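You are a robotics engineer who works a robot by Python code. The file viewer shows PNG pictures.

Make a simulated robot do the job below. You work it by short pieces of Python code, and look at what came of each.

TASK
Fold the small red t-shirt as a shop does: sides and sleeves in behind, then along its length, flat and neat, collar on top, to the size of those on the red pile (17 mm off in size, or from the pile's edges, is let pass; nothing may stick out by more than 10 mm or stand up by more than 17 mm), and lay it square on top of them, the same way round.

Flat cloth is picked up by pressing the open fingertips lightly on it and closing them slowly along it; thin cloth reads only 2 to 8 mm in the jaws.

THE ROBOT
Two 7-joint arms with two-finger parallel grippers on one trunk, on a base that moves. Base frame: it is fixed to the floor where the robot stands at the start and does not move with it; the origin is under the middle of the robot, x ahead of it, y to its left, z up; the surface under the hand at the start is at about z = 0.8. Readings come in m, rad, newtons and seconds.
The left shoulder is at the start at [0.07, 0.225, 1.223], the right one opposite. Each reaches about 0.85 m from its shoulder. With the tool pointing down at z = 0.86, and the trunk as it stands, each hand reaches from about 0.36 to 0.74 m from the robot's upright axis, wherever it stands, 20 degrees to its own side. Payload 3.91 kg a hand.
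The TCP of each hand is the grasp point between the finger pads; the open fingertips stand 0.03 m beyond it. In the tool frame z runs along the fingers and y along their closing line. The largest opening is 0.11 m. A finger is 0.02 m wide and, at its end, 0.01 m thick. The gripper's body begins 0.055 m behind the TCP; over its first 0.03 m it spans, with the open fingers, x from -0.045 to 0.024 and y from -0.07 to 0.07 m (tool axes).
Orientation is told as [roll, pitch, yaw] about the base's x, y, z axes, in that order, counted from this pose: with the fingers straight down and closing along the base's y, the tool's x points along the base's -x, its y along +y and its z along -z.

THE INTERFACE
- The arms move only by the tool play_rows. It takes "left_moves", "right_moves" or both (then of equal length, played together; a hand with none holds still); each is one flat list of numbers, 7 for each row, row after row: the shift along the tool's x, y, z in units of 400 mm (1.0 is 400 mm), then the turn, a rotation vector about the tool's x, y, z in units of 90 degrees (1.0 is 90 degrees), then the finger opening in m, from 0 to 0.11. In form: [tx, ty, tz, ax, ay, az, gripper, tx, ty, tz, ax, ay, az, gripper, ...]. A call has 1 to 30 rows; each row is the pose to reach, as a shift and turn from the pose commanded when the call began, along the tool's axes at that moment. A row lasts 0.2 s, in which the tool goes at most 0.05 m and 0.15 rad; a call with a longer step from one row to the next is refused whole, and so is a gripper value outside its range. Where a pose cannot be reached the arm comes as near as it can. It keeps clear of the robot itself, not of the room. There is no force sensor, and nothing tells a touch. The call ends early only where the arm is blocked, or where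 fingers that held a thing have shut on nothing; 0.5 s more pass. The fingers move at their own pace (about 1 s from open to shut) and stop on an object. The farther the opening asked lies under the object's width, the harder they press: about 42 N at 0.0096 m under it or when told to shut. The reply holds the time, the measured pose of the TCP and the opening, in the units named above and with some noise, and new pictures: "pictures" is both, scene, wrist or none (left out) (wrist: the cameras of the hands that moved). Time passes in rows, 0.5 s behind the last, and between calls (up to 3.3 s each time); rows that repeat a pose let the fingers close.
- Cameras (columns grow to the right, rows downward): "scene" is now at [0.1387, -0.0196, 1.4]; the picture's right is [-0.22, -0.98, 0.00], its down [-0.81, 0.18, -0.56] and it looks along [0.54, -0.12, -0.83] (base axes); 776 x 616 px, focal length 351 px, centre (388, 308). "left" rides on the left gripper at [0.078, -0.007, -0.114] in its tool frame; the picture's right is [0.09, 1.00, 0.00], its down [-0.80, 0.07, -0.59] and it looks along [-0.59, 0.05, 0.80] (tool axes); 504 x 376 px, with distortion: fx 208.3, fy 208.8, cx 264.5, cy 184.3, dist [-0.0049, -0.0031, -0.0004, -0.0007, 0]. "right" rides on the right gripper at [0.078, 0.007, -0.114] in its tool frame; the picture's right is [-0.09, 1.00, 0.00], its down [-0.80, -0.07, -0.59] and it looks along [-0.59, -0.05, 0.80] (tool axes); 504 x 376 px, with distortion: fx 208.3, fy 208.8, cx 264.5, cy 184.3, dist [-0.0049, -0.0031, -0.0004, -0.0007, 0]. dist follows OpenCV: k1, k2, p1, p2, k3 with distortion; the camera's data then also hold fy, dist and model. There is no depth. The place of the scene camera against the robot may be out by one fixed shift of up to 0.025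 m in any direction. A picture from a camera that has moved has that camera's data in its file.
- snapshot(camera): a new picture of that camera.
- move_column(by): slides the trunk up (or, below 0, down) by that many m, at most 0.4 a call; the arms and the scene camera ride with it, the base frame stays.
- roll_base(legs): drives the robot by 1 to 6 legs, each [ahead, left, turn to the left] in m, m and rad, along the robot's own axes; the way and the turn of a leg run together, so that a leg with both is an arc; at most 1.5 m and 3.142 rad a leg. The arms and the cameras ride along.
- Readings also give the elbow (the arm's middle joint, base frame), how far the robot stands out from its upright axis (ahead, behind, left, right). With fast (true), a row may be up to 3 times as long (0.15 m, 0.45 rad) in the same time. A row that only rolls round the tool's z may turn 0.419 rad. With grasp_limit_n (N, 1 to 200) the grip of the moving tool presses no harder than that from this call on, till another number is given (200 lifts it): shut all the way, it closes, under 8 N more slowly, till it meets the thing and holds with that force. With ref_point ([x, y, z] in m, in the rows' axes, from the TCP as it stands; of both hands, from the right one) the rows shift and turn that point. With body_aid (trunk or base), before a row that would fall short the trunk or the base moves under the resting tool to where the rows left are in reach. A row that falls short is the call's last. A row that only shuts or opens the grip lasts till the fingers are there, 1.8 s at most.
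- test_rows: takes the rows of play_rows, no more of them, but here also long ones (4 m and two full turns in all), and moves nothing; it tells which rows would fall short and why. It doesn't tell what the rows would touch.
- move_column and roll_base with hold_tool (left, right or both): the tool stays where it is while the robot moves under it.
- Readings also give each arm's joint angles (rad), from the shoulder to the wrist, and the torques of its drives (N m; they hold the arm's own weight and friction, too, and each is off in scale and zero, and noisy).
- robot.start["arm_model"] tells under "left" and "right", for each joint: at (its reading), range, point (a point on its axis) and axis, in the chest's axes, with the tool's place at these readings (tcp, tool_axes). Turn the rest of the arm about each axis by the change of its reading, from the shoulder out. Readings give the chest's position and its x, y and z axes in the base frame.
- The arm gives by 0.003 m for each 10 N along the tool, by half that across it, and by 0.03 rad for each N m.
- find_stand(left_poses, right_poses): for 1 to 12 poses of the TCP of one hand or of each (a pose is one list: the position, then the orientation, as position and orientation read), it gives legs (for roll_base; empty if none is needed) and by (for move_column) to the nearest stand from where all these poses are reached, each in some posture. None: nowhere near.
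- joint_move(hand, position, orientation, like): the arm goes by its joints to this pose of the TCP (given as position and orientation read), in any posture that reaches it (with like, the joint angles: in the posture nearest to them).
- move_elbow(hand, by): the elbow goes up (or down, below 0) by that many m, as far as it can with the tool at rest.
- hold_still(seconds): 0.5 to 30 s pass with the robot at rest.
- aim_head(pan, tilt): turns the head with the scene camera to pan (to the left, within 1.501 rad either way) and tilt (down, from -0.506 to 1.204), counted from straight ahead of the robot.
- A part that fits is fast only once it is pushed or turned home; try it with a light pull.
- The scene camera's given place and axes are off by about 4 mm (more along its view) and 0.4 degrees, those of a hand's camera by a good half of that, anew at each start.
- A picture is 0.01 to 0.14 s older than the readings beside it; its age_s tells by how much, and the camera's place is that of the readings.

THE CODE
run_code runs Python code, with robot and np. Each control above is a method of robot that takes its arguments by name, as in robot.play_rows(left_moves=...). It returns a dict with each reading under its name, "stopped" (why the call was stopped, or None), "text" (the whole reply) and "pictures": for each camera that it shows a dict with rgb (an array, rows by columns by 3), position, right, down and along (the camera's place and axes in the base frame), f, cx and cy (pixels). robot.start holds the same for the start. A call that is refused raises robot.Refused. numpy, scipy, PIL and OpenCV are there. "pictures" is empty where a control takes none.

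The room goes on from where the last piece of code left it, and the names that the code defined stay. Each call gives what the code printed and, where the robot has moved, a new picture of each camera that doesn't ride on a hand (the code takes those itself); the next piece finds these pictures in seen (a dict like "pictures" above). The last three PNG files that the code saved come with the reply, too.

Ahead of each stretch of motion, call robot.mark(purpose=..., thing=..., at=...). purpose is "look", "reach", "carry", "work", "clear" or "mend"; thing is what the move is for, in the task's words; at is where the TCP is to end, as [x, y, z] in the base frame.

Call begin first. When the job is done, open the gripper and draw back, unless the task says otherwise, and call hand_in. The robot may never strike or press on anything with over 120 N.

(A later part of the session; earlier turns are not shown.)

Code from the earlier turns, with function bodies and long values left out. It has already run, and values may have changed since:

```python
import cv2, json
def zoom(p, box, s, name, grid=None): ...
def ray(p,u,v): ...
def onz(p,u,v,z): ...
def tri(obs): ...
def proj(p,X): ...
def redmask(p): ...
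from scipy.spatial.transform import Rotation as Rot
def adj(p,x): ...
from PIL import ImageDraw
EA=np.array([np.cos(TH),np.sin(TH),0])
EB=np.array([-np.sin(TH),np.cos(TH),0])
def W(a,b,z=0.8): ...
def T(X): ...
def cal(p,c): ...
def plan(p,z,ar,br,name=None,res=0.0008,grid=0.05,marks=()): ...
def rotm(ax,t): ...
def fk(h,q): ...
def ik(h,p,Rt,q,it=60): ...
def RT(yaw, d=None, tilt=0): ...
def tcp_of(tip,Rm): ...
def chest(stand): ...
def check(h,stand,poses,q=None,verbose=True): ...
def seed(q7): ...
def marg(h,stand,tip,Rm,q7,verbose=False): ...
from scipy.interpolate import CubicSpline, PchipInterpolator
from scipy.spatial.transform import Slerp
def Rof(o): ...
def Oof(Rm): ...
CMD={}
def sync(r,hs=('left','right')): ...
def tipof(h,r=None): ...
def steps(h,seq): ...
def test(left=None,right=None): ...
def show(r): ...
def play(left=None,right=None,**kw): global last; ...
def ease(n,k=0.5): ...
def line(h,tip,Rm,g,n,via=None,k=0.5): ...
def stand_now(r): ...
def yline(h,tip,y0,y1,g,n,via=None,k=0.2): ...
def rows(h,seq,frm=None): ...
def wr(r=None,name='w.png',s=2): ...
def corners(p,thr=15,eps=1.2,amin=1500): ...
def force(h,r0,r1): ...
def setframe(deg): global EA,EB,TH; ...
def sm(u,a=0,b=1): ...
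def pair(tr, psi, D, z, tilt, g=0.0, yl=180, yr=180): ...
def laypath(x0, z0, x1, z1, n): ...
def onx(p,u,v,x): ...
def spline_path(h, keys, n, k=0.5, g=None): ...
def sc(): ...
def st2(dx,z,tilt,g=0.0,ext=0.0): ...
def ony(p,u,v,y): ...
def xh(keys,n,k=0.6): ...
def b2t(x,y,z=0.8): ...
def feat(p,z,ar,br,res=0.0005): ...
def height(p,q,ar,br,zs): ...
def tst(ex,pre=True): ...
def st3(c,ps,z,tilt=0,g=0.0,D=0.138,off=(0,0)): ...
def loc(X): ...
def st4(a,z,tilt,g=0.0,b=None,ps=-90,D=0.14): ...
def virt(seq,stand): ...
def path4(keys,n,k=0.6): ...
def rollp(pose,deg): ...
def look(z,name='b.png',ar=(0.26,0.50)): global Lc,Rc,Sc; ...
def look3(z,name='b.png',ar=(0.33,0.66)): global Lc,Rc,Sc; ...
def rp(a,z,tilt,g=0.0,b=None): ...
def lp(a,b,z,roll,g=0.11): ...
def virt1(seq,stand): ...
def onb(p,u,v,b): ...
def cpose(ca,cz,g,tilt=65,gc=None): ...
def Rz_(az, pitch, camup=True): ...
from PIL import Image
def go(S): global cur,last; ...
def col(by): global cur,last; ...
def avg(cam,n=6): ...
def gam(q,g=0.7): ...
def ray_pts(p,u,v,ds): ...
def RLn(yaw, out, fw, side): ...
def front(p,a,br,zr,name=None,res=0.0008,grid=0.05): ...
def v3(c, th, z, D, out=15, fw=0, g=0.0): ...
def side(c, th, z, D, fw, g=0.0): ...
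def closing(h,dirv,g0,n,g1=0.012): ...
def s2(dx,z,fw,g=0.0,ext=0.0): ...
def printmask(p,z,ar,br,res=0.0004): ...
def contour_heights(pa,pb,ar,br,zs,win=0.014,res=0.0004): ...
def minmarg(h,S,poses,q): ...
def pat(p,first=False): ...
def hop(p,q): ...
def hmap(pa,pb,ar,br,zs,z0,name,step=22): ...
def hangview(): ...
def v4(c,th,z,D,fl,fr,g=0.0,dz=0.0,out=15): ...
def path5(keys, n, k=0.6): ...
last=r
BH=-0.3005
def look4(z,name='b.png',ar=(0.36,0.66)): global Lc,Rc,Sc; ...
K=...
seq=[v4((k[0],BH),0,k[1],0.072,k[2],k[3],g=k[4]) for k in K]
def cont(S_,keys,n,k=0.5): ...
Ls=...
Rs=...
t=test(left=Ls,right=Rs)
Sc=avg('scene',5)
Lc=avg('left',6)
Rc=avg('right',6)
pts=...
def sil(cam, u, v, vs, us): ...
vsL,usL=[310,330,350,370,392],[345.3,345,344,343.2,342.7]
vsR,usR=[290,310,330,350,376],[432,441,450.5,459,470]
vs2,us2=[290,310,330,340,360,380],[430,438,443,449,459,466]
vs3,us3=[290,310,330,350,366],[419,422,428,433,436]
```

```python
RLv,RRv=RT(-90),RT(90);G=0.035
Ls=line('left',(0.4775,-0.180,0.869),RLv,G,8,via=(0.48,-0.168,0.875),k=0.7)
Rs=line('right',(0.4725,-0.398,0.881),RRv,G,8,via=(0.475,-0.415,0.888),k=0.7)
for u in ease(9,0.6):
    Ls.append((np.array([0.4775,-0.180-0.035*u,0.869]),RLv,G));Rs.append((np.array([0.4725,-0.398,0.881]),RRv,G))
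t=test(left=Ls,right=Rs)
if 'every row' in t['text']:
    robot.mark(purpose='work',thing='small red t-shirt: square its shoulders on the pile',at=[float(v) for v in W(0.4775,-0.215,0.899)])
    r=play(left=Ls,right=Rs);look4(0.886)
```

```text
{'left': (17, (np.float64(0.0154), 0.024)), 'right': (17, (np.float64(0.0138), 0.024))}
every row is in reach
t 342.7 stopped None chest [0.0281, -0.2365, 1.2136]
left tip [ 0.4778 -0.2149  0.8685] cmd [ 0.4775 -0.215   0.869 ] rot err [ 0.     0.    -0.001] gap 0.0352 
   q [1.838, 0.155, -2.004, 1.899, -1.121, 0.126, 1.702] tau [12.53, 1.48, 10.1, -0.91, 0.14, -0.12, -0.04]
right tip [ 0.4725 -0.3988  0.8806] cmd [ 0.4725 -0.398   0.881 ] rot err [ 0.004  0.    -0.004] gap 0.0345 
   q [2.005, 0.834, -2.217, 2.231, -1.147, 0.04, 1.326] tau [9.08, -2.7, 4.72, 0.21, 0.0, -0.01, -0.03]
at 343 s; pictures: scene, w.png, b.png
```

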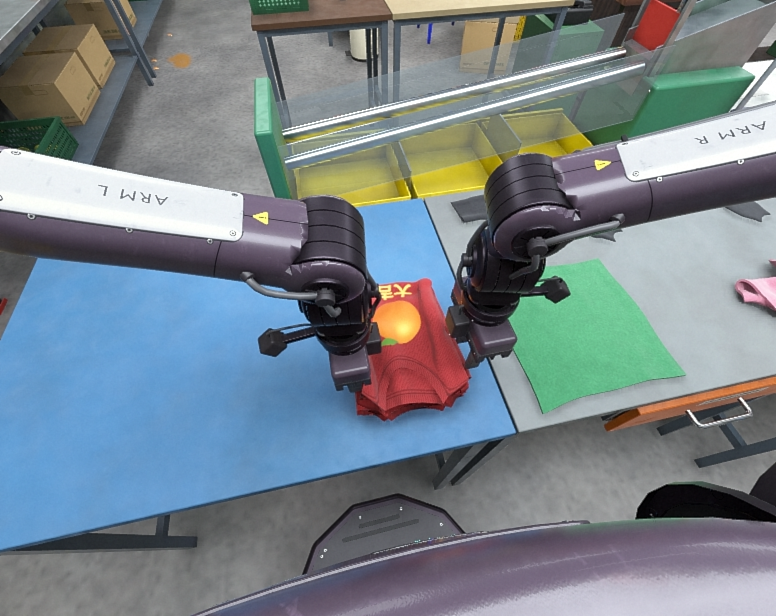

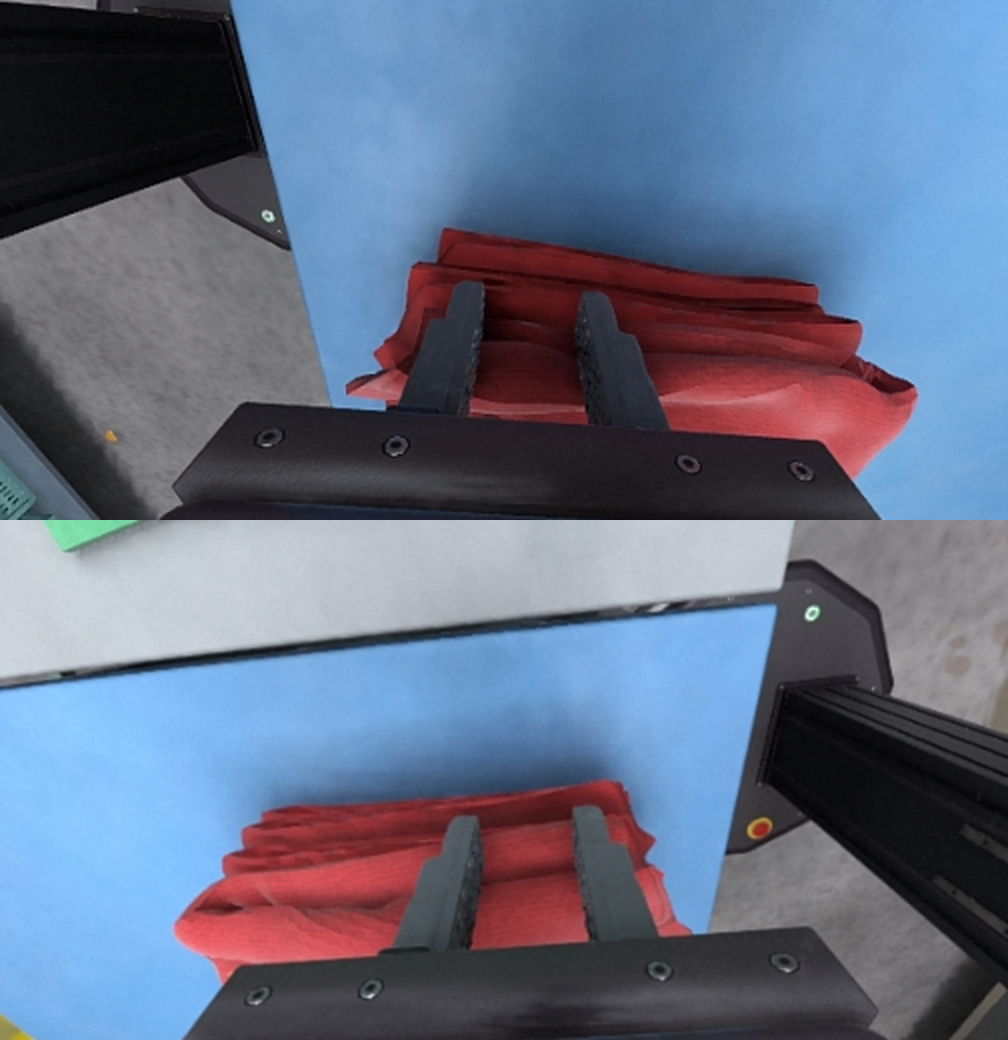

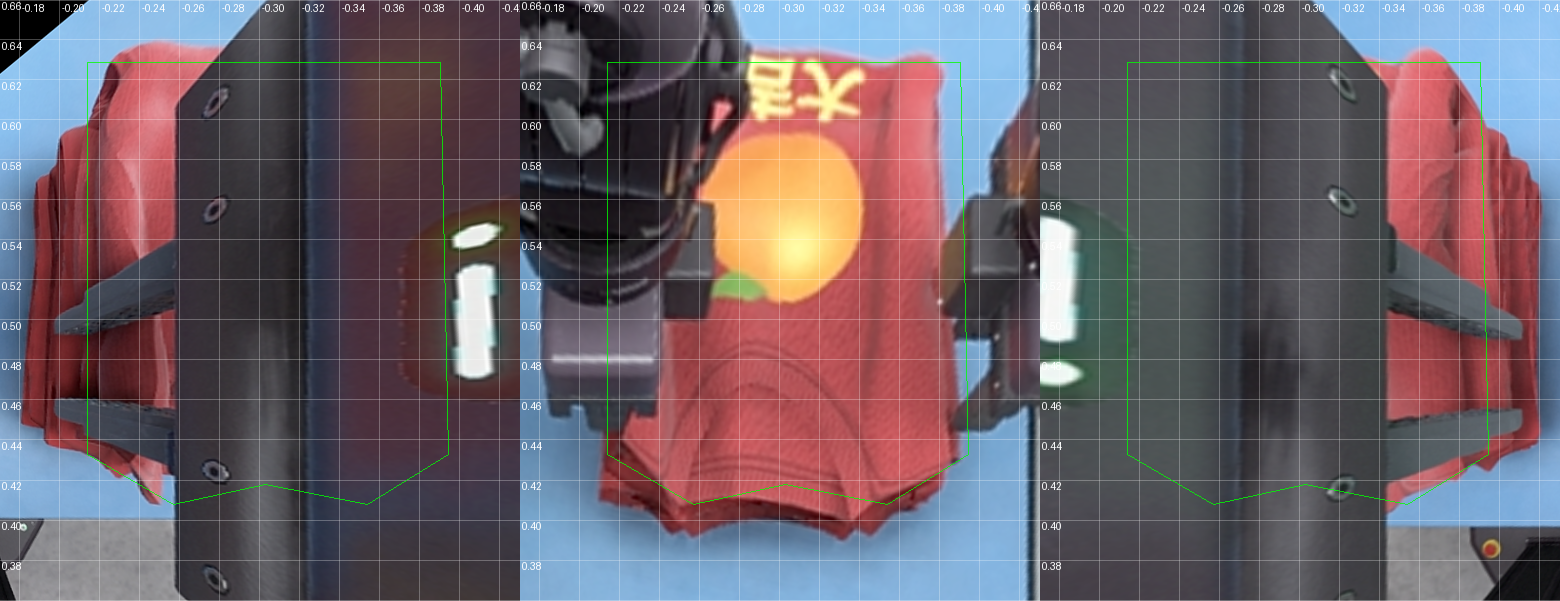

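```python
Ls=[(np.array([0.4775,-0.215+0.03*u,0.869]),RLv,G) for u in ease(7,0.5)]
Rs=[(np.array([0.4725,-0.398-0.008*u,0.881+0.004*u]),RRv,G) for u in ease(7,0.5)]
Ls=cont(Ls,[(np.array([0.49,-0.175,0.90]),RT(-90,90,3),G),(np.array([0.515,-0.18,0.955]),RT(-90,90,6),0.035)],7)
Rs=cont(Rs,[(np.array([0.485,-0.41,0.915]),RT(90,-90,3),G),(np.array([0.515,-0.405,0.955]),RT(90,-90,6),0.035)],7)
t=test(left=Ls,right=Rs)
if 'every row' in t['text']:
    robot.mark(purpose='clear',thing='small red t-shirt',at=[float(v) for v in W(0.515,-0.18,0.985)])
    r=play(left=Ls,right=Rs);look4(0.884);zoom(gam(Sc,0.8),(335,270,485,430),7,'z.png',10)
```

```text
{'left': (14, (np.float64(0.0171), 0.022)), 'right': (14, (np.float64(0.0148), 0.022))}
every row is in reach
t 346.7 stopped None chest [0.0282, -0.2359, 1.2134]
left tip [ 0.5153 -0.18    0.9549] cmd [ 0.515 -0.18   0.955] rot err [-0.001  0.003  0.001] gap 0.0352 
   q [2.0, 0.408, -1.925, 1.963, -1.145, 0.295, 1.555] tau [12.44, 0.69, 9.8, -2.69, 0.13, 0.05, -0.02]
right tip [ 0.5149 -0.4054  0.9549] cmd [ 0.515 -0.405  0.955] rot err [-0.    -0.002 -0.002] gap 0.0345 
   q [2.168, 0.934, -2.149, 2.143, -1.215, 0.279, 1.178] tau [9.33, -4.32, 5.35, -0.62, 0.07, 0.07, 0.02]
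at 347 s; pictures: scene, w.png, b.png, z.png
```

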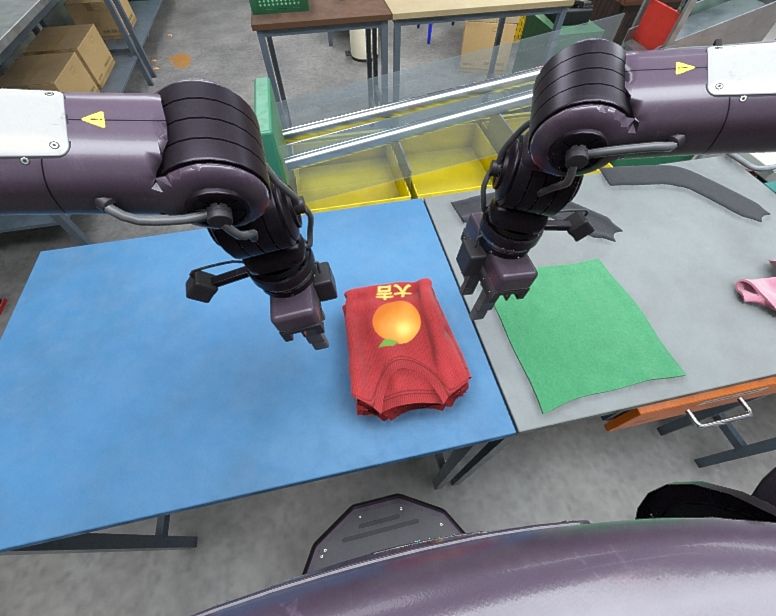

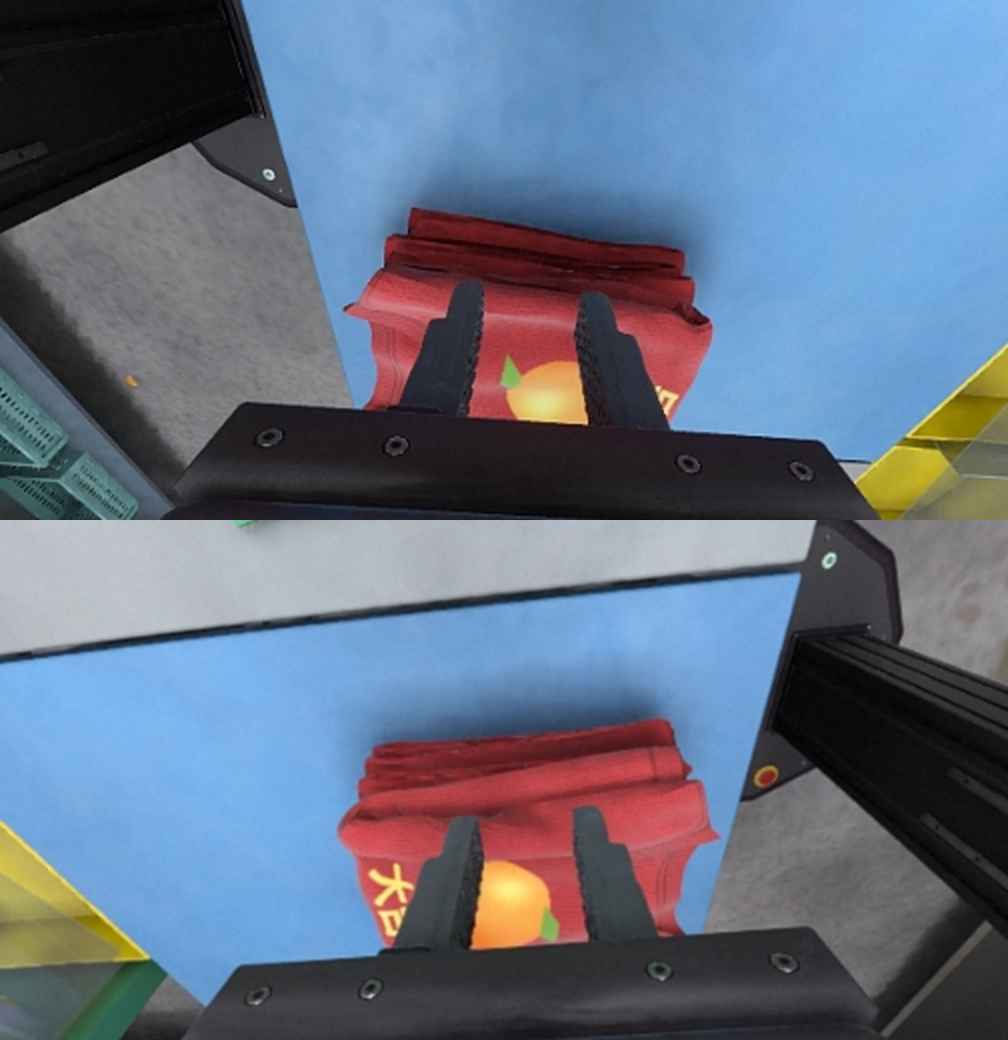

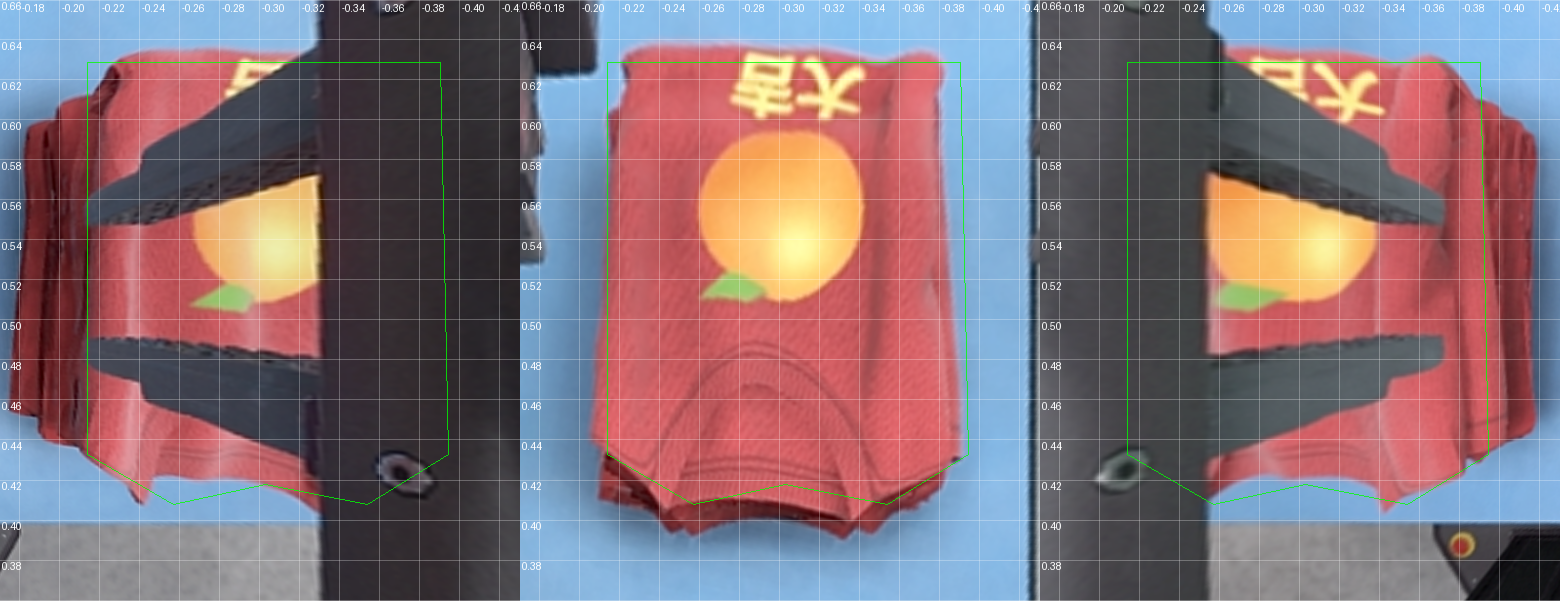

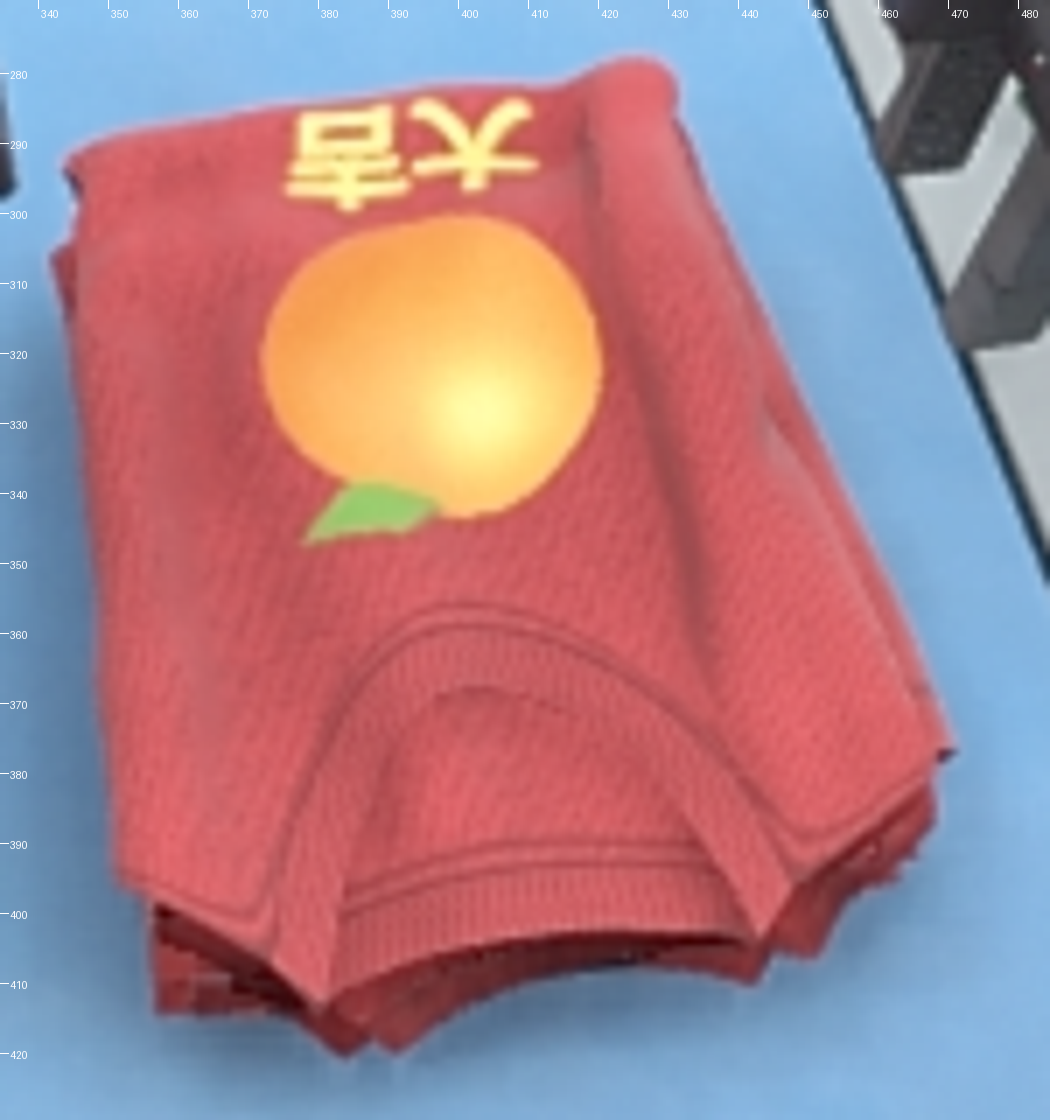

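```python
G=0.025
def patseq(P,R_,zp=0.863,zu=0.905,g=G):
    out=[]
    for i,p in enumerate(P):
        p=np.array(p)
        if i: out+=[(np.r_[q,0.878],R_,g),(np.r_[q+0.1*(p-q),0.899],R_,g),(np.r_[q+0.5*(p-q),zu+0.002],R_,g),(np.r_[q+0.95*(p-q),zu-0.003],R_,g)]
        out+=[(np.r_[p,z],R_,g) for z in(0.885,0.872,zp+0.002,zp,zp-0.0016)];q=p
    return out
PR_=[(0.603,-0.365),(0.535,-0.366),(0.467,-0.368)]
Rs=line('right',np.r_[PR_[0],0.905],RRv,G,6,via=(0.59,-0.375,0.945),k=0.4)+patseq(PR_,RRv)
print(len(Rs))
RLk=RT(-90,90,66)
Ls=line('left',(0.52,-0.10,0.915),RLk,0.11,14,via=(0.52,-0.12,0.95),k=0.7);Ls+=[Ls[-1]]*(len(Rs)-len(Ls))
t=test(left=Ls,right=Rs)
if 'every row' in t['text']:
    robot.mark(purpose='work',thing='small red t-shirt: pat its right edge flat',at=[float(v) for v in W(*PR_[-1],0.893)])
    r0=last;r=play(left=Ls,right=Rs);print(force('right',r0,r).round(1))
    Rs=spline_path('right',[(np.r_[PR_[-1],0.89],RRv,G),(np.array([0.48,-0.385,0.94]),RT(90,-90,4),G),(np.array([0.515,-0.405,0.965]),RT(90,-90,6),0.06)],7)
    play(right=Rs);look4(0.882)
    Lc=avg('left',8);zoom(gam(Lc,0.6),(150,70,390,200),6,'l.png',10)
```

```text
29
{'left': (29, (np.float64(0.0122), 0.104)), 'right': (29, (np.float64(0.031), 0.021))}
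every row is in reach
t 353.5 stopped None chest [0.026, -0.2348, 1.2142]
left tip [ 0.5204 -0.1002  0.9142] cmd [ 0.52  -0.1    0.915] rot err [ 0.005 -0.002 -0.001] gap 0.11 
   q [1.539, 1.222, -2.093, 1.916, -0.265, 0.7, 0.864] tau [9.28, 0.52, 10.76, 3.13, 1.0, 0.52, 0.01]
right tip [ 0.4674 -0.3709  0.8688] cmd [ 0.467  -0.368   0.8614] rot err [-0.01  -0.002 -0.003] gap 0.0245 
   q [1.946, 0.717, -2.192, 2.211, -1.121, 0.007, 1.422] tau [4.95, -3.13, 2.67, 1.12, 2.41, 0.0, -0.11]
[-1.3 -8.4 19. ]
t 355.3 stopped None chest [0.0284, -0.235, 1.2132]
left tip [ 0.5215 -0.0995  0.9144] cmd [ 0.52  -0.1    0.915] rot err [ 0.005 -0.    -0.004] gap 0.11 
   q [1.545, 1.227, -2.091, 1.922, -0.271, 0.7, 0.864] tau [10.0, 1.16, 10.62, 3.81, 0.9, 0.52, -0.03]
right tip [ 0.5155 -0.4049  0.965 ] cmd [ 0.515 -0.405  0.965] rot err [-0.002  0.001 -0.002] gap 0.0595 
   q [2.175, 0.937, -2.122, 2.138, -1.244, 0.302, 1.175] tau [9.52, -3.78, 5.62, -0.63, 0.1, 0.11, 0.01]
at 355 s; pictures: scene, w.png, b.png, l.png
```

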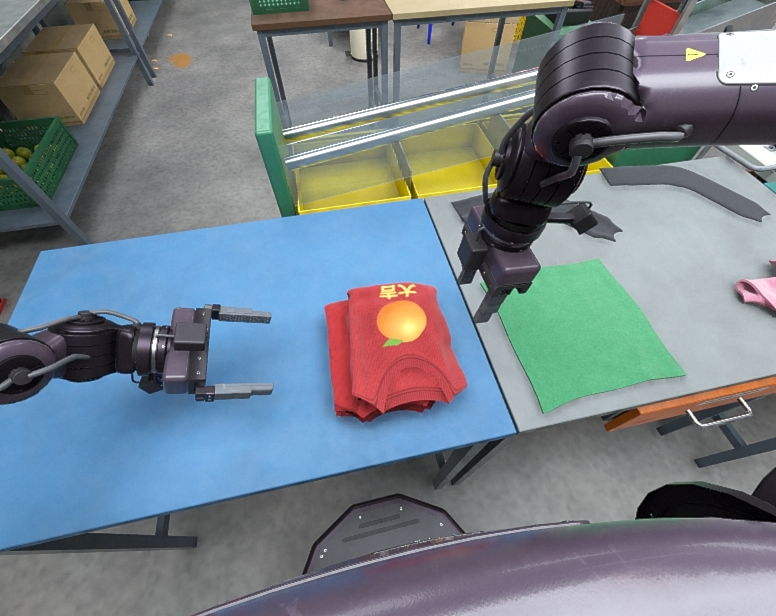

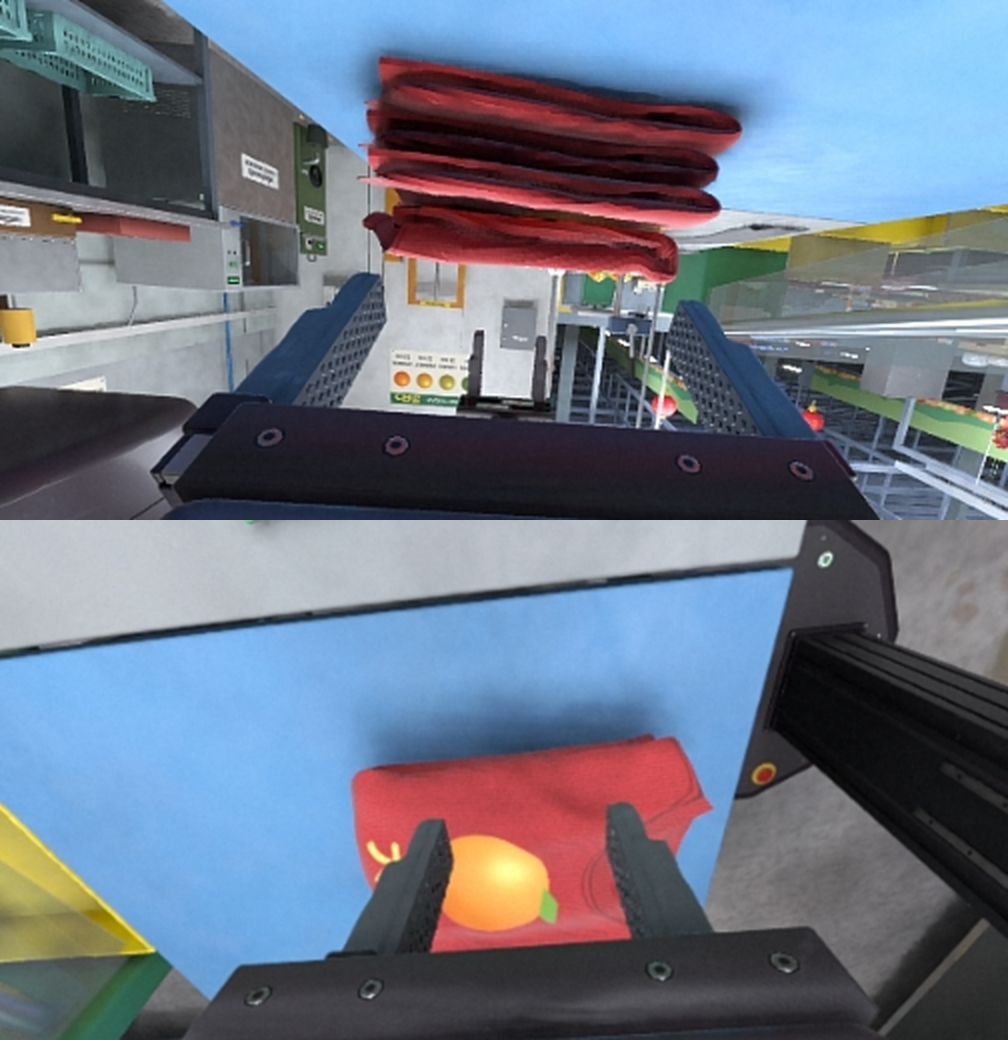

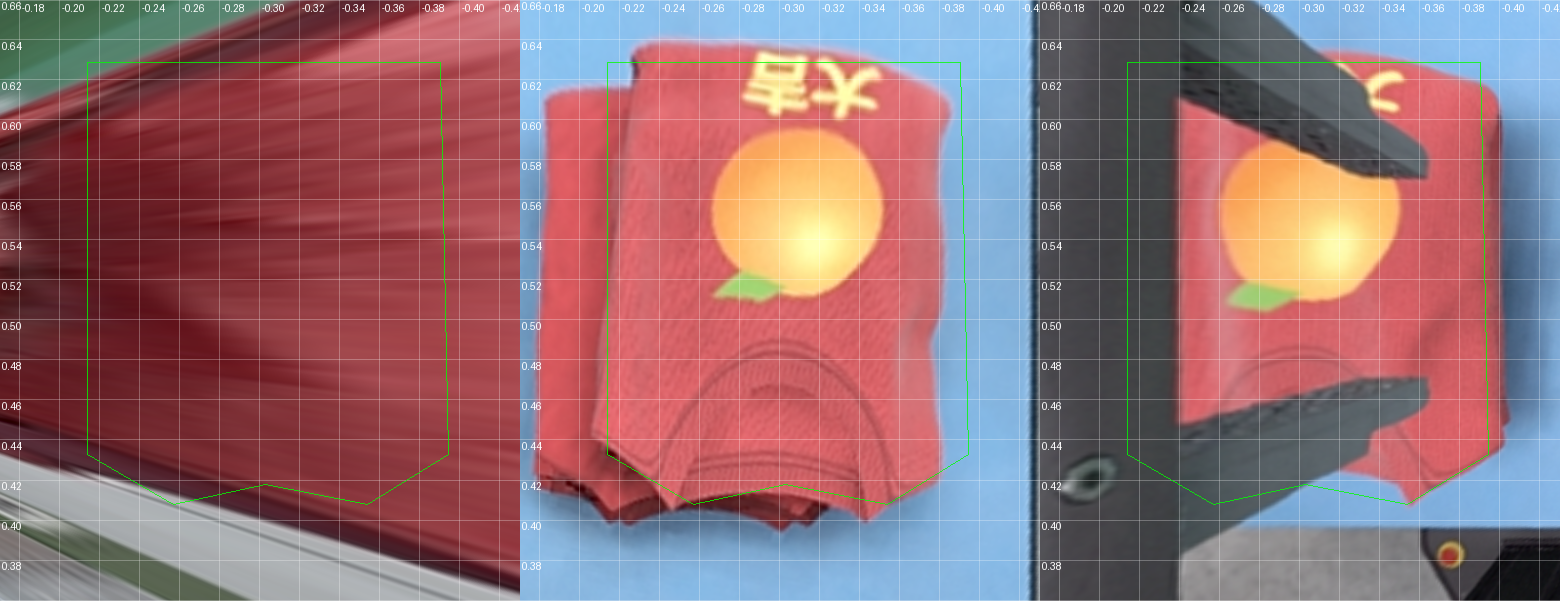

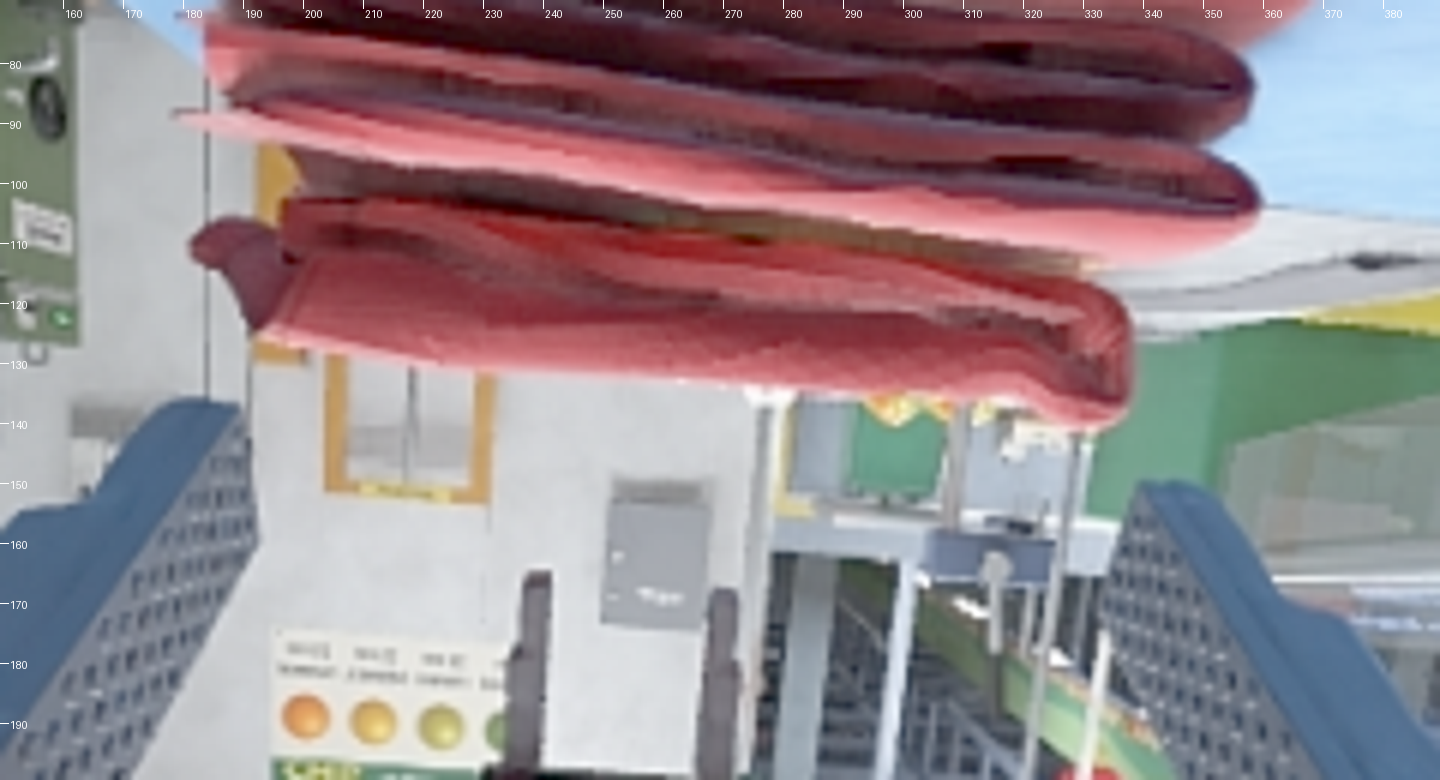

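```python
look4(0.885)
Image.fromarray(gam(Sc,0.8)['rgb']).resize((1164,924),Image.LANCZOS).save('a.png')
im=Image.new('RGB',(1008,752*2))
im.paste(Image.fromarray(gam(Lc,0.8)['rgb']).resize((1008,752),Image.LANCZOS),(0,0));im.paste(Image.fromarray(gam(Rc,0.8)['rgb']).resize((1008,752),Image.LANCZOS),(0,752));im.save('c.png')
```

```text
at 355 s; pictures: b.png, a.png, c.png
```

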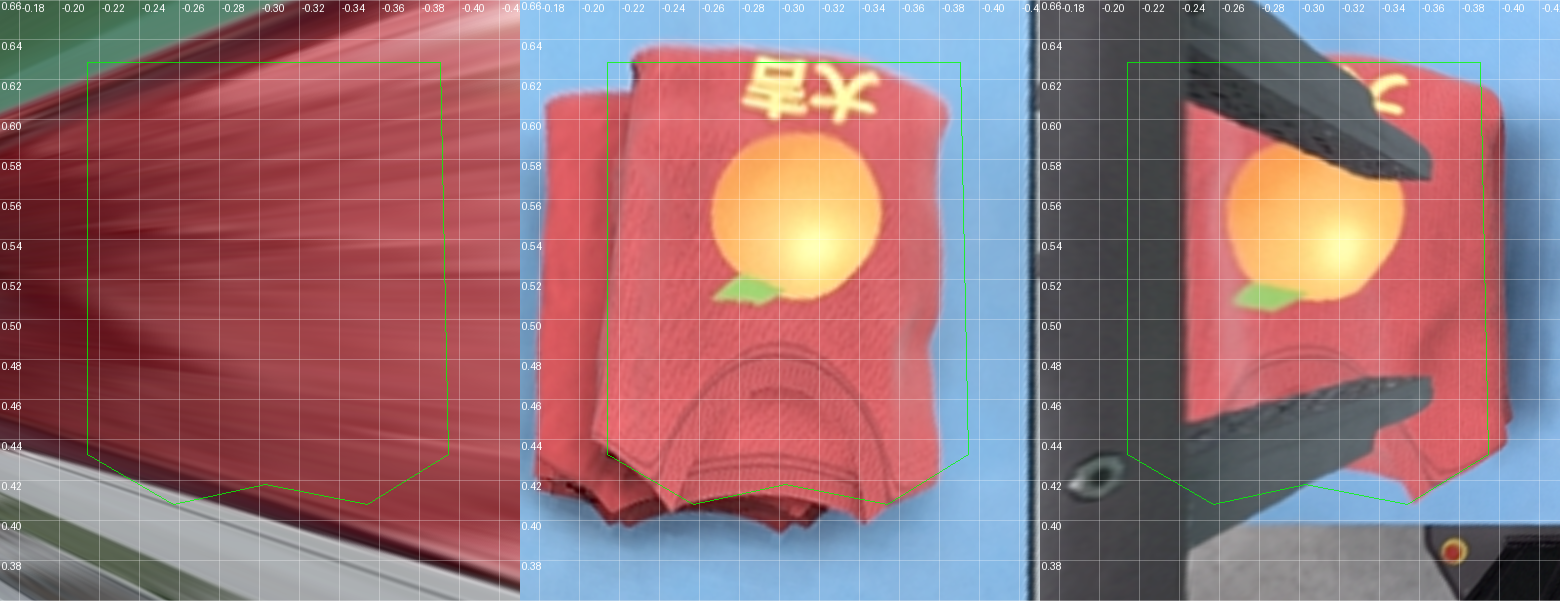

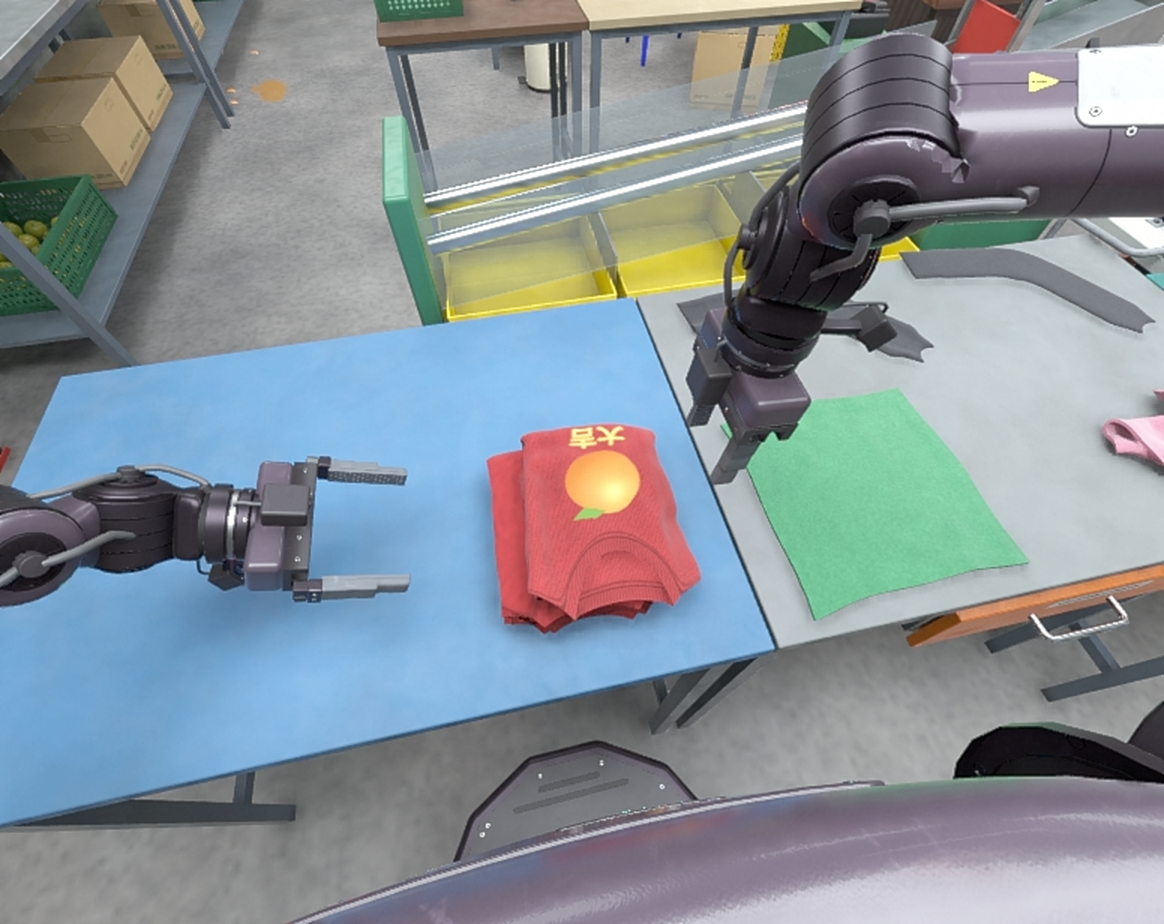

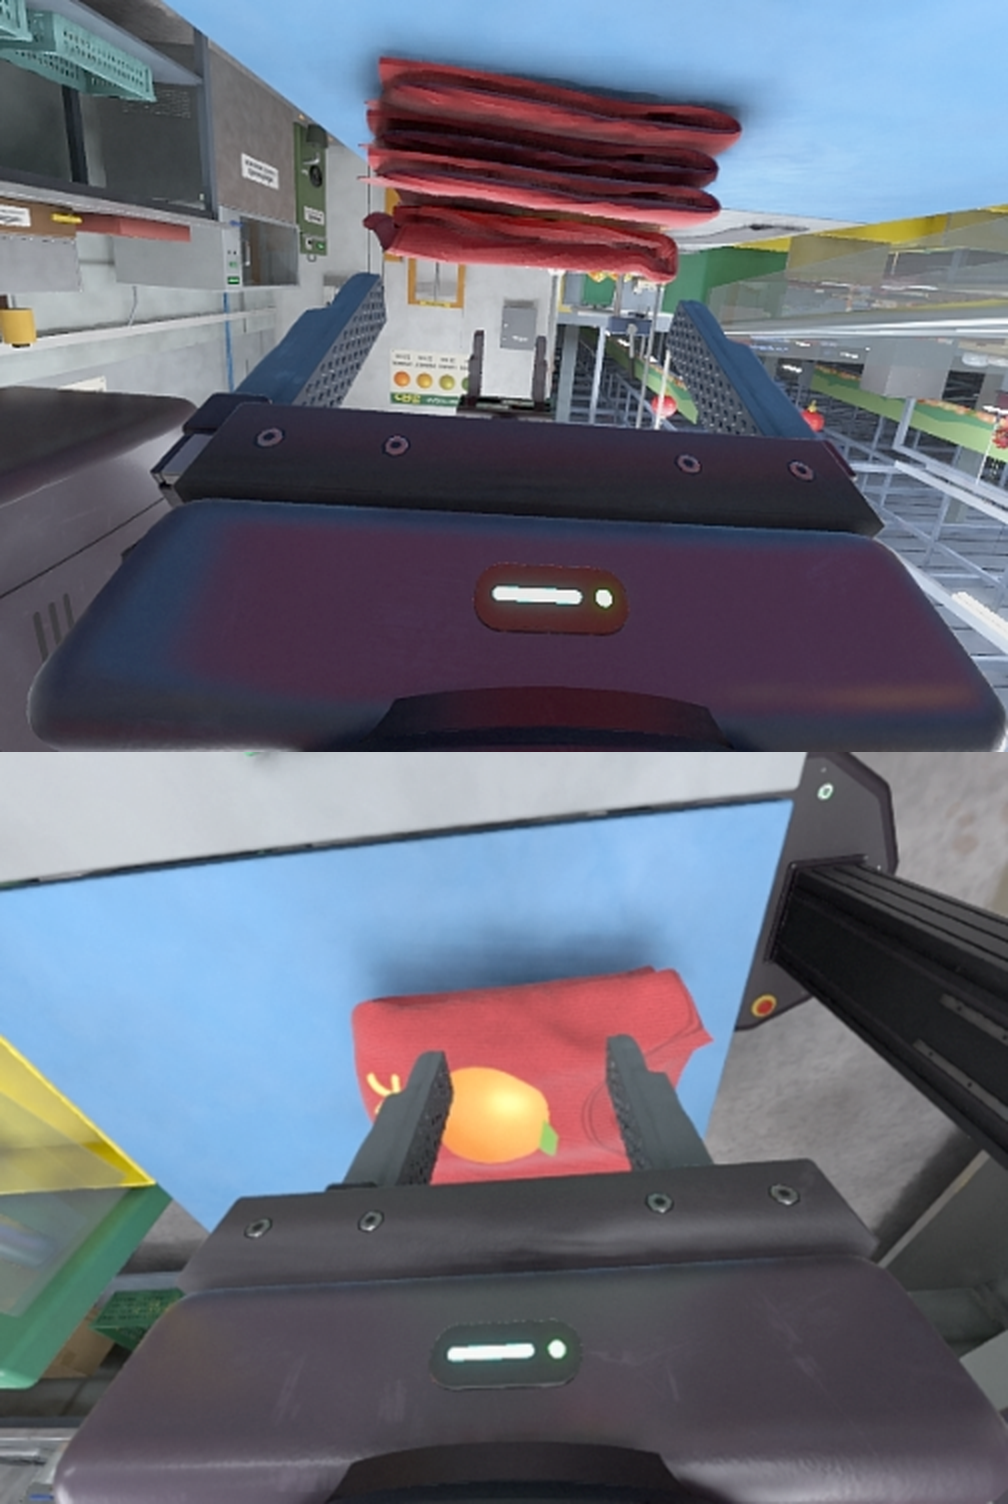

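```python
Sc=avg('scene',8);Lc=avg('left',8);Rc=avg('right',8)
PO=[(0.433,-0.214),(0.408,-0.257),(0.418,-0.303),(0.408,-0.354),(0.433,-0.394),(0.629,-0.390),(0.629,-0.214),(0.433,-0.214)]
plan(gam(Sc,0.75),0.855,(0.37,0.68),(-0.45,-0.14),'a.png',res=0.0003,grid=0.02,marks=[PO])
def sideview(p,b,ar,zr,name=None,res=0.0003,grid=0.01):
    z=np.arange(zr[1],zr[0],-res);a=np.arange(ar[1],ar[0],-res);Z,A=np.meshgrid(z,a,indexing='ij')
    X=A[...,None]*EA+b*EB+Z[...,None]*np.array([0,0,1.]);uv=proj(p,X.reshape(-1,3)).reshape(Z.shape+(2,)).astype(np.float32)
    im=Image.fromarray(cv2.remap(p['rgb'].astype(np.uint8),uv[...,0],uv[...,1],cv2.INTER_CUBIC));d=ImageDraw.Draw(im,'RGBA')
    for g in np.arange(np.ceil(zr[0]/grid)*grid,zr[1],grid):
        y=(zr[1]-g)/res;d.line([(0,y),(im.width,y)],fill=(255,255,255,60));d.text((2,y),'%.2f'%g,fill='white')
    for g in np.arange(np.ceil(ar[0]/0.02)*0.02,ar[1],0.02):
        x=(ar[1]-g)/res;d.line([(x,0),(x,im.height)],fill=(255,255,255,60));d.text((x+2,2),'%.2f'%g,fill='white')
    if name: im.save(name)
    return im
i1=sideview(gam(Lc,0.6),-0.178,(0.37,0.68),(0.79,0.91));i2=sideview(gam(Lc,0.6),-0.215,(0.37,0.68),(0.79,0.91))
im=Image.new('RGB',(i1.width,i1.height*2));im.paste(i1,(0,0));im.paste(i2,(0,i1.height));im.save('b.png')
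print(T(Lc['position']),T(Sc['position']),T(Rc['position']))
plan(gam(Rc,0.75),0.865,(0.37,0.68),(-0.45,-0.24),'c.png',res=0.0003,grid=0.02,marks=[PO])
```

```text
[0.5149 0.0639 0.9035] [ 0.2499 -0.2205  1.3919] [ 0.5083 -0.4978  1.1001]
at 355 s; pictures: a.png, b.png, c.png
```

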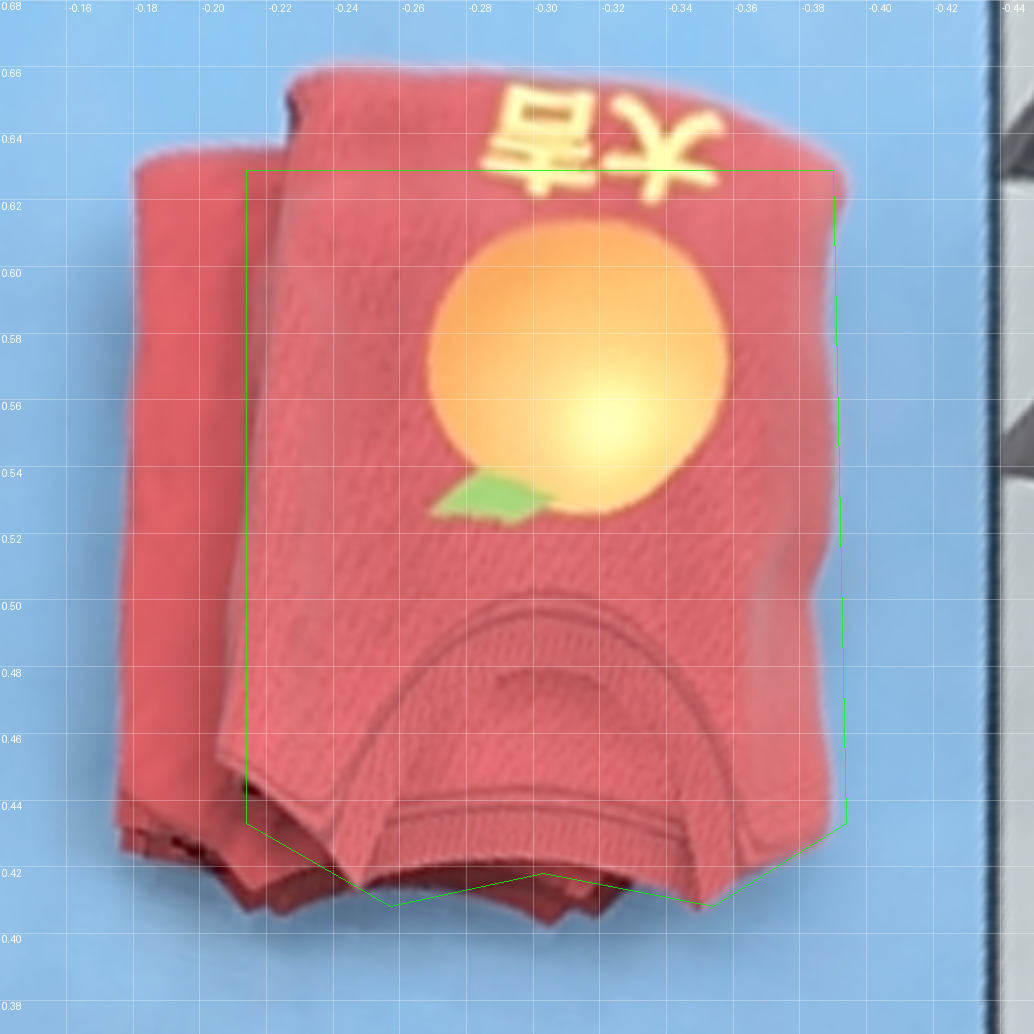

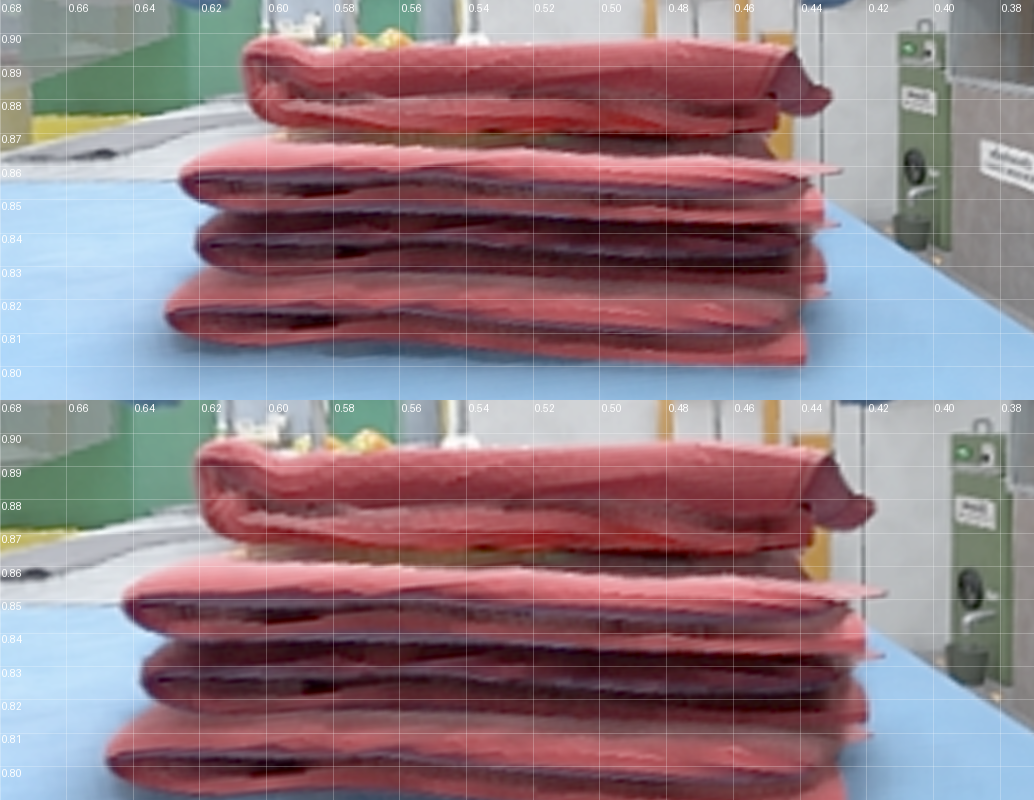

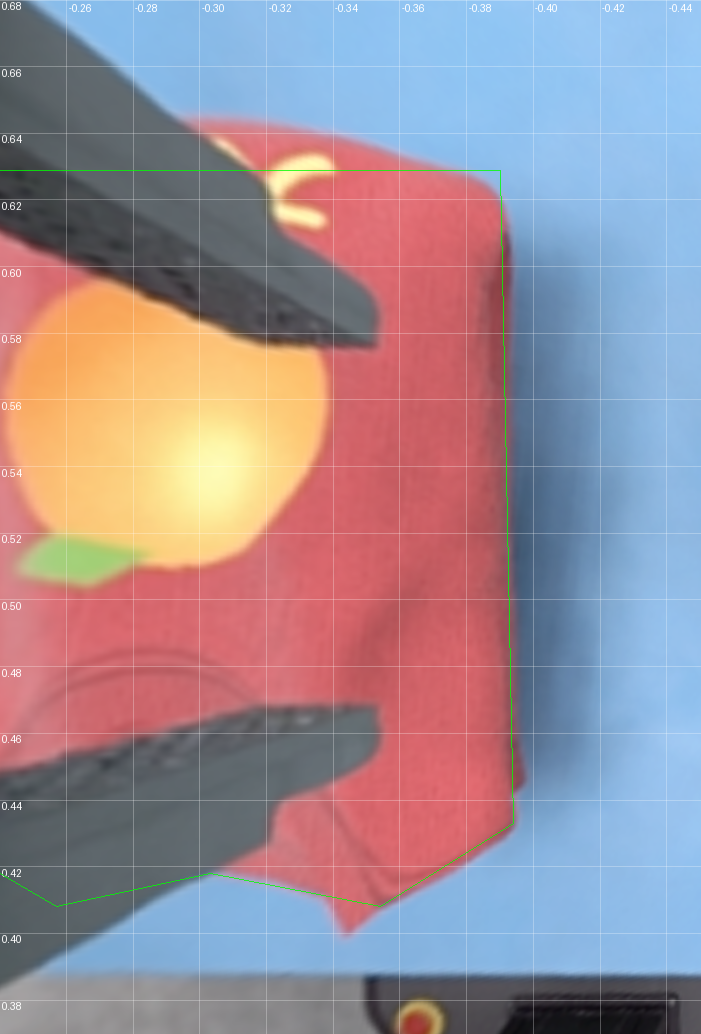

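```python
Rp=RT(0,90,4)
def edgepose(a,bin_,zin,g,phi,yaw=0):
    # inner pad corner at (a,bin_,zin); returns tip pose
    f=np.radians(phi);y=np.radians(yaw)
    return (np.array([a-g/2*np.cos(f)*np.sin(y),bin_+g/2*np.cos(f)*np.cos(y),zin-g/2*np.sin(f)]),RT(yaw,90+yaw,phi),float(g))
hov=edgepose(0.535,-0.249,0.918,0.05,4)
SL=spline_path('left',[(np.array([0.528,-0.165,0.945]),Slerp([0,1],Rot.from_matrix([CMD['left'][1],Rp]))(0.55).as_matrix(),0.05),hov],19)
test(left=SL+[edgepose(0.535,-0.249,z,0.05,4) for z in(0.89,0.865)])
for s in SL[::2]:
    y=s[1][:,1];print(np.round(s[0],3),round(s[0][2]-abs(y[2])*0.04-abs(s[1][2,0])*0.01,3))
```

```text
{'left': (21, (np.float64(0.028), 0.127))}
every row is in reach
[ 0.52  -0.103  0.918] 0.908
[ 0.522 -0.113  0.926] 0.914
[ 0.523 -0.125  0.935] 0.92
[ 0.525 -0.14   0.941] 0.925
[ 0.527 -0.156  0.945] 0.928
[ 0.529 -0.173  0.944] 0.929
[ 0.531 -0.189  0.94 ] 0.928
[ 0.533 -0.203  0.932] 0.923
[ 0.534 -0.215  0.924] 0.918
[ 0.535 -0.224  0.916] 0.913
at 355 s; pictures: scene
```

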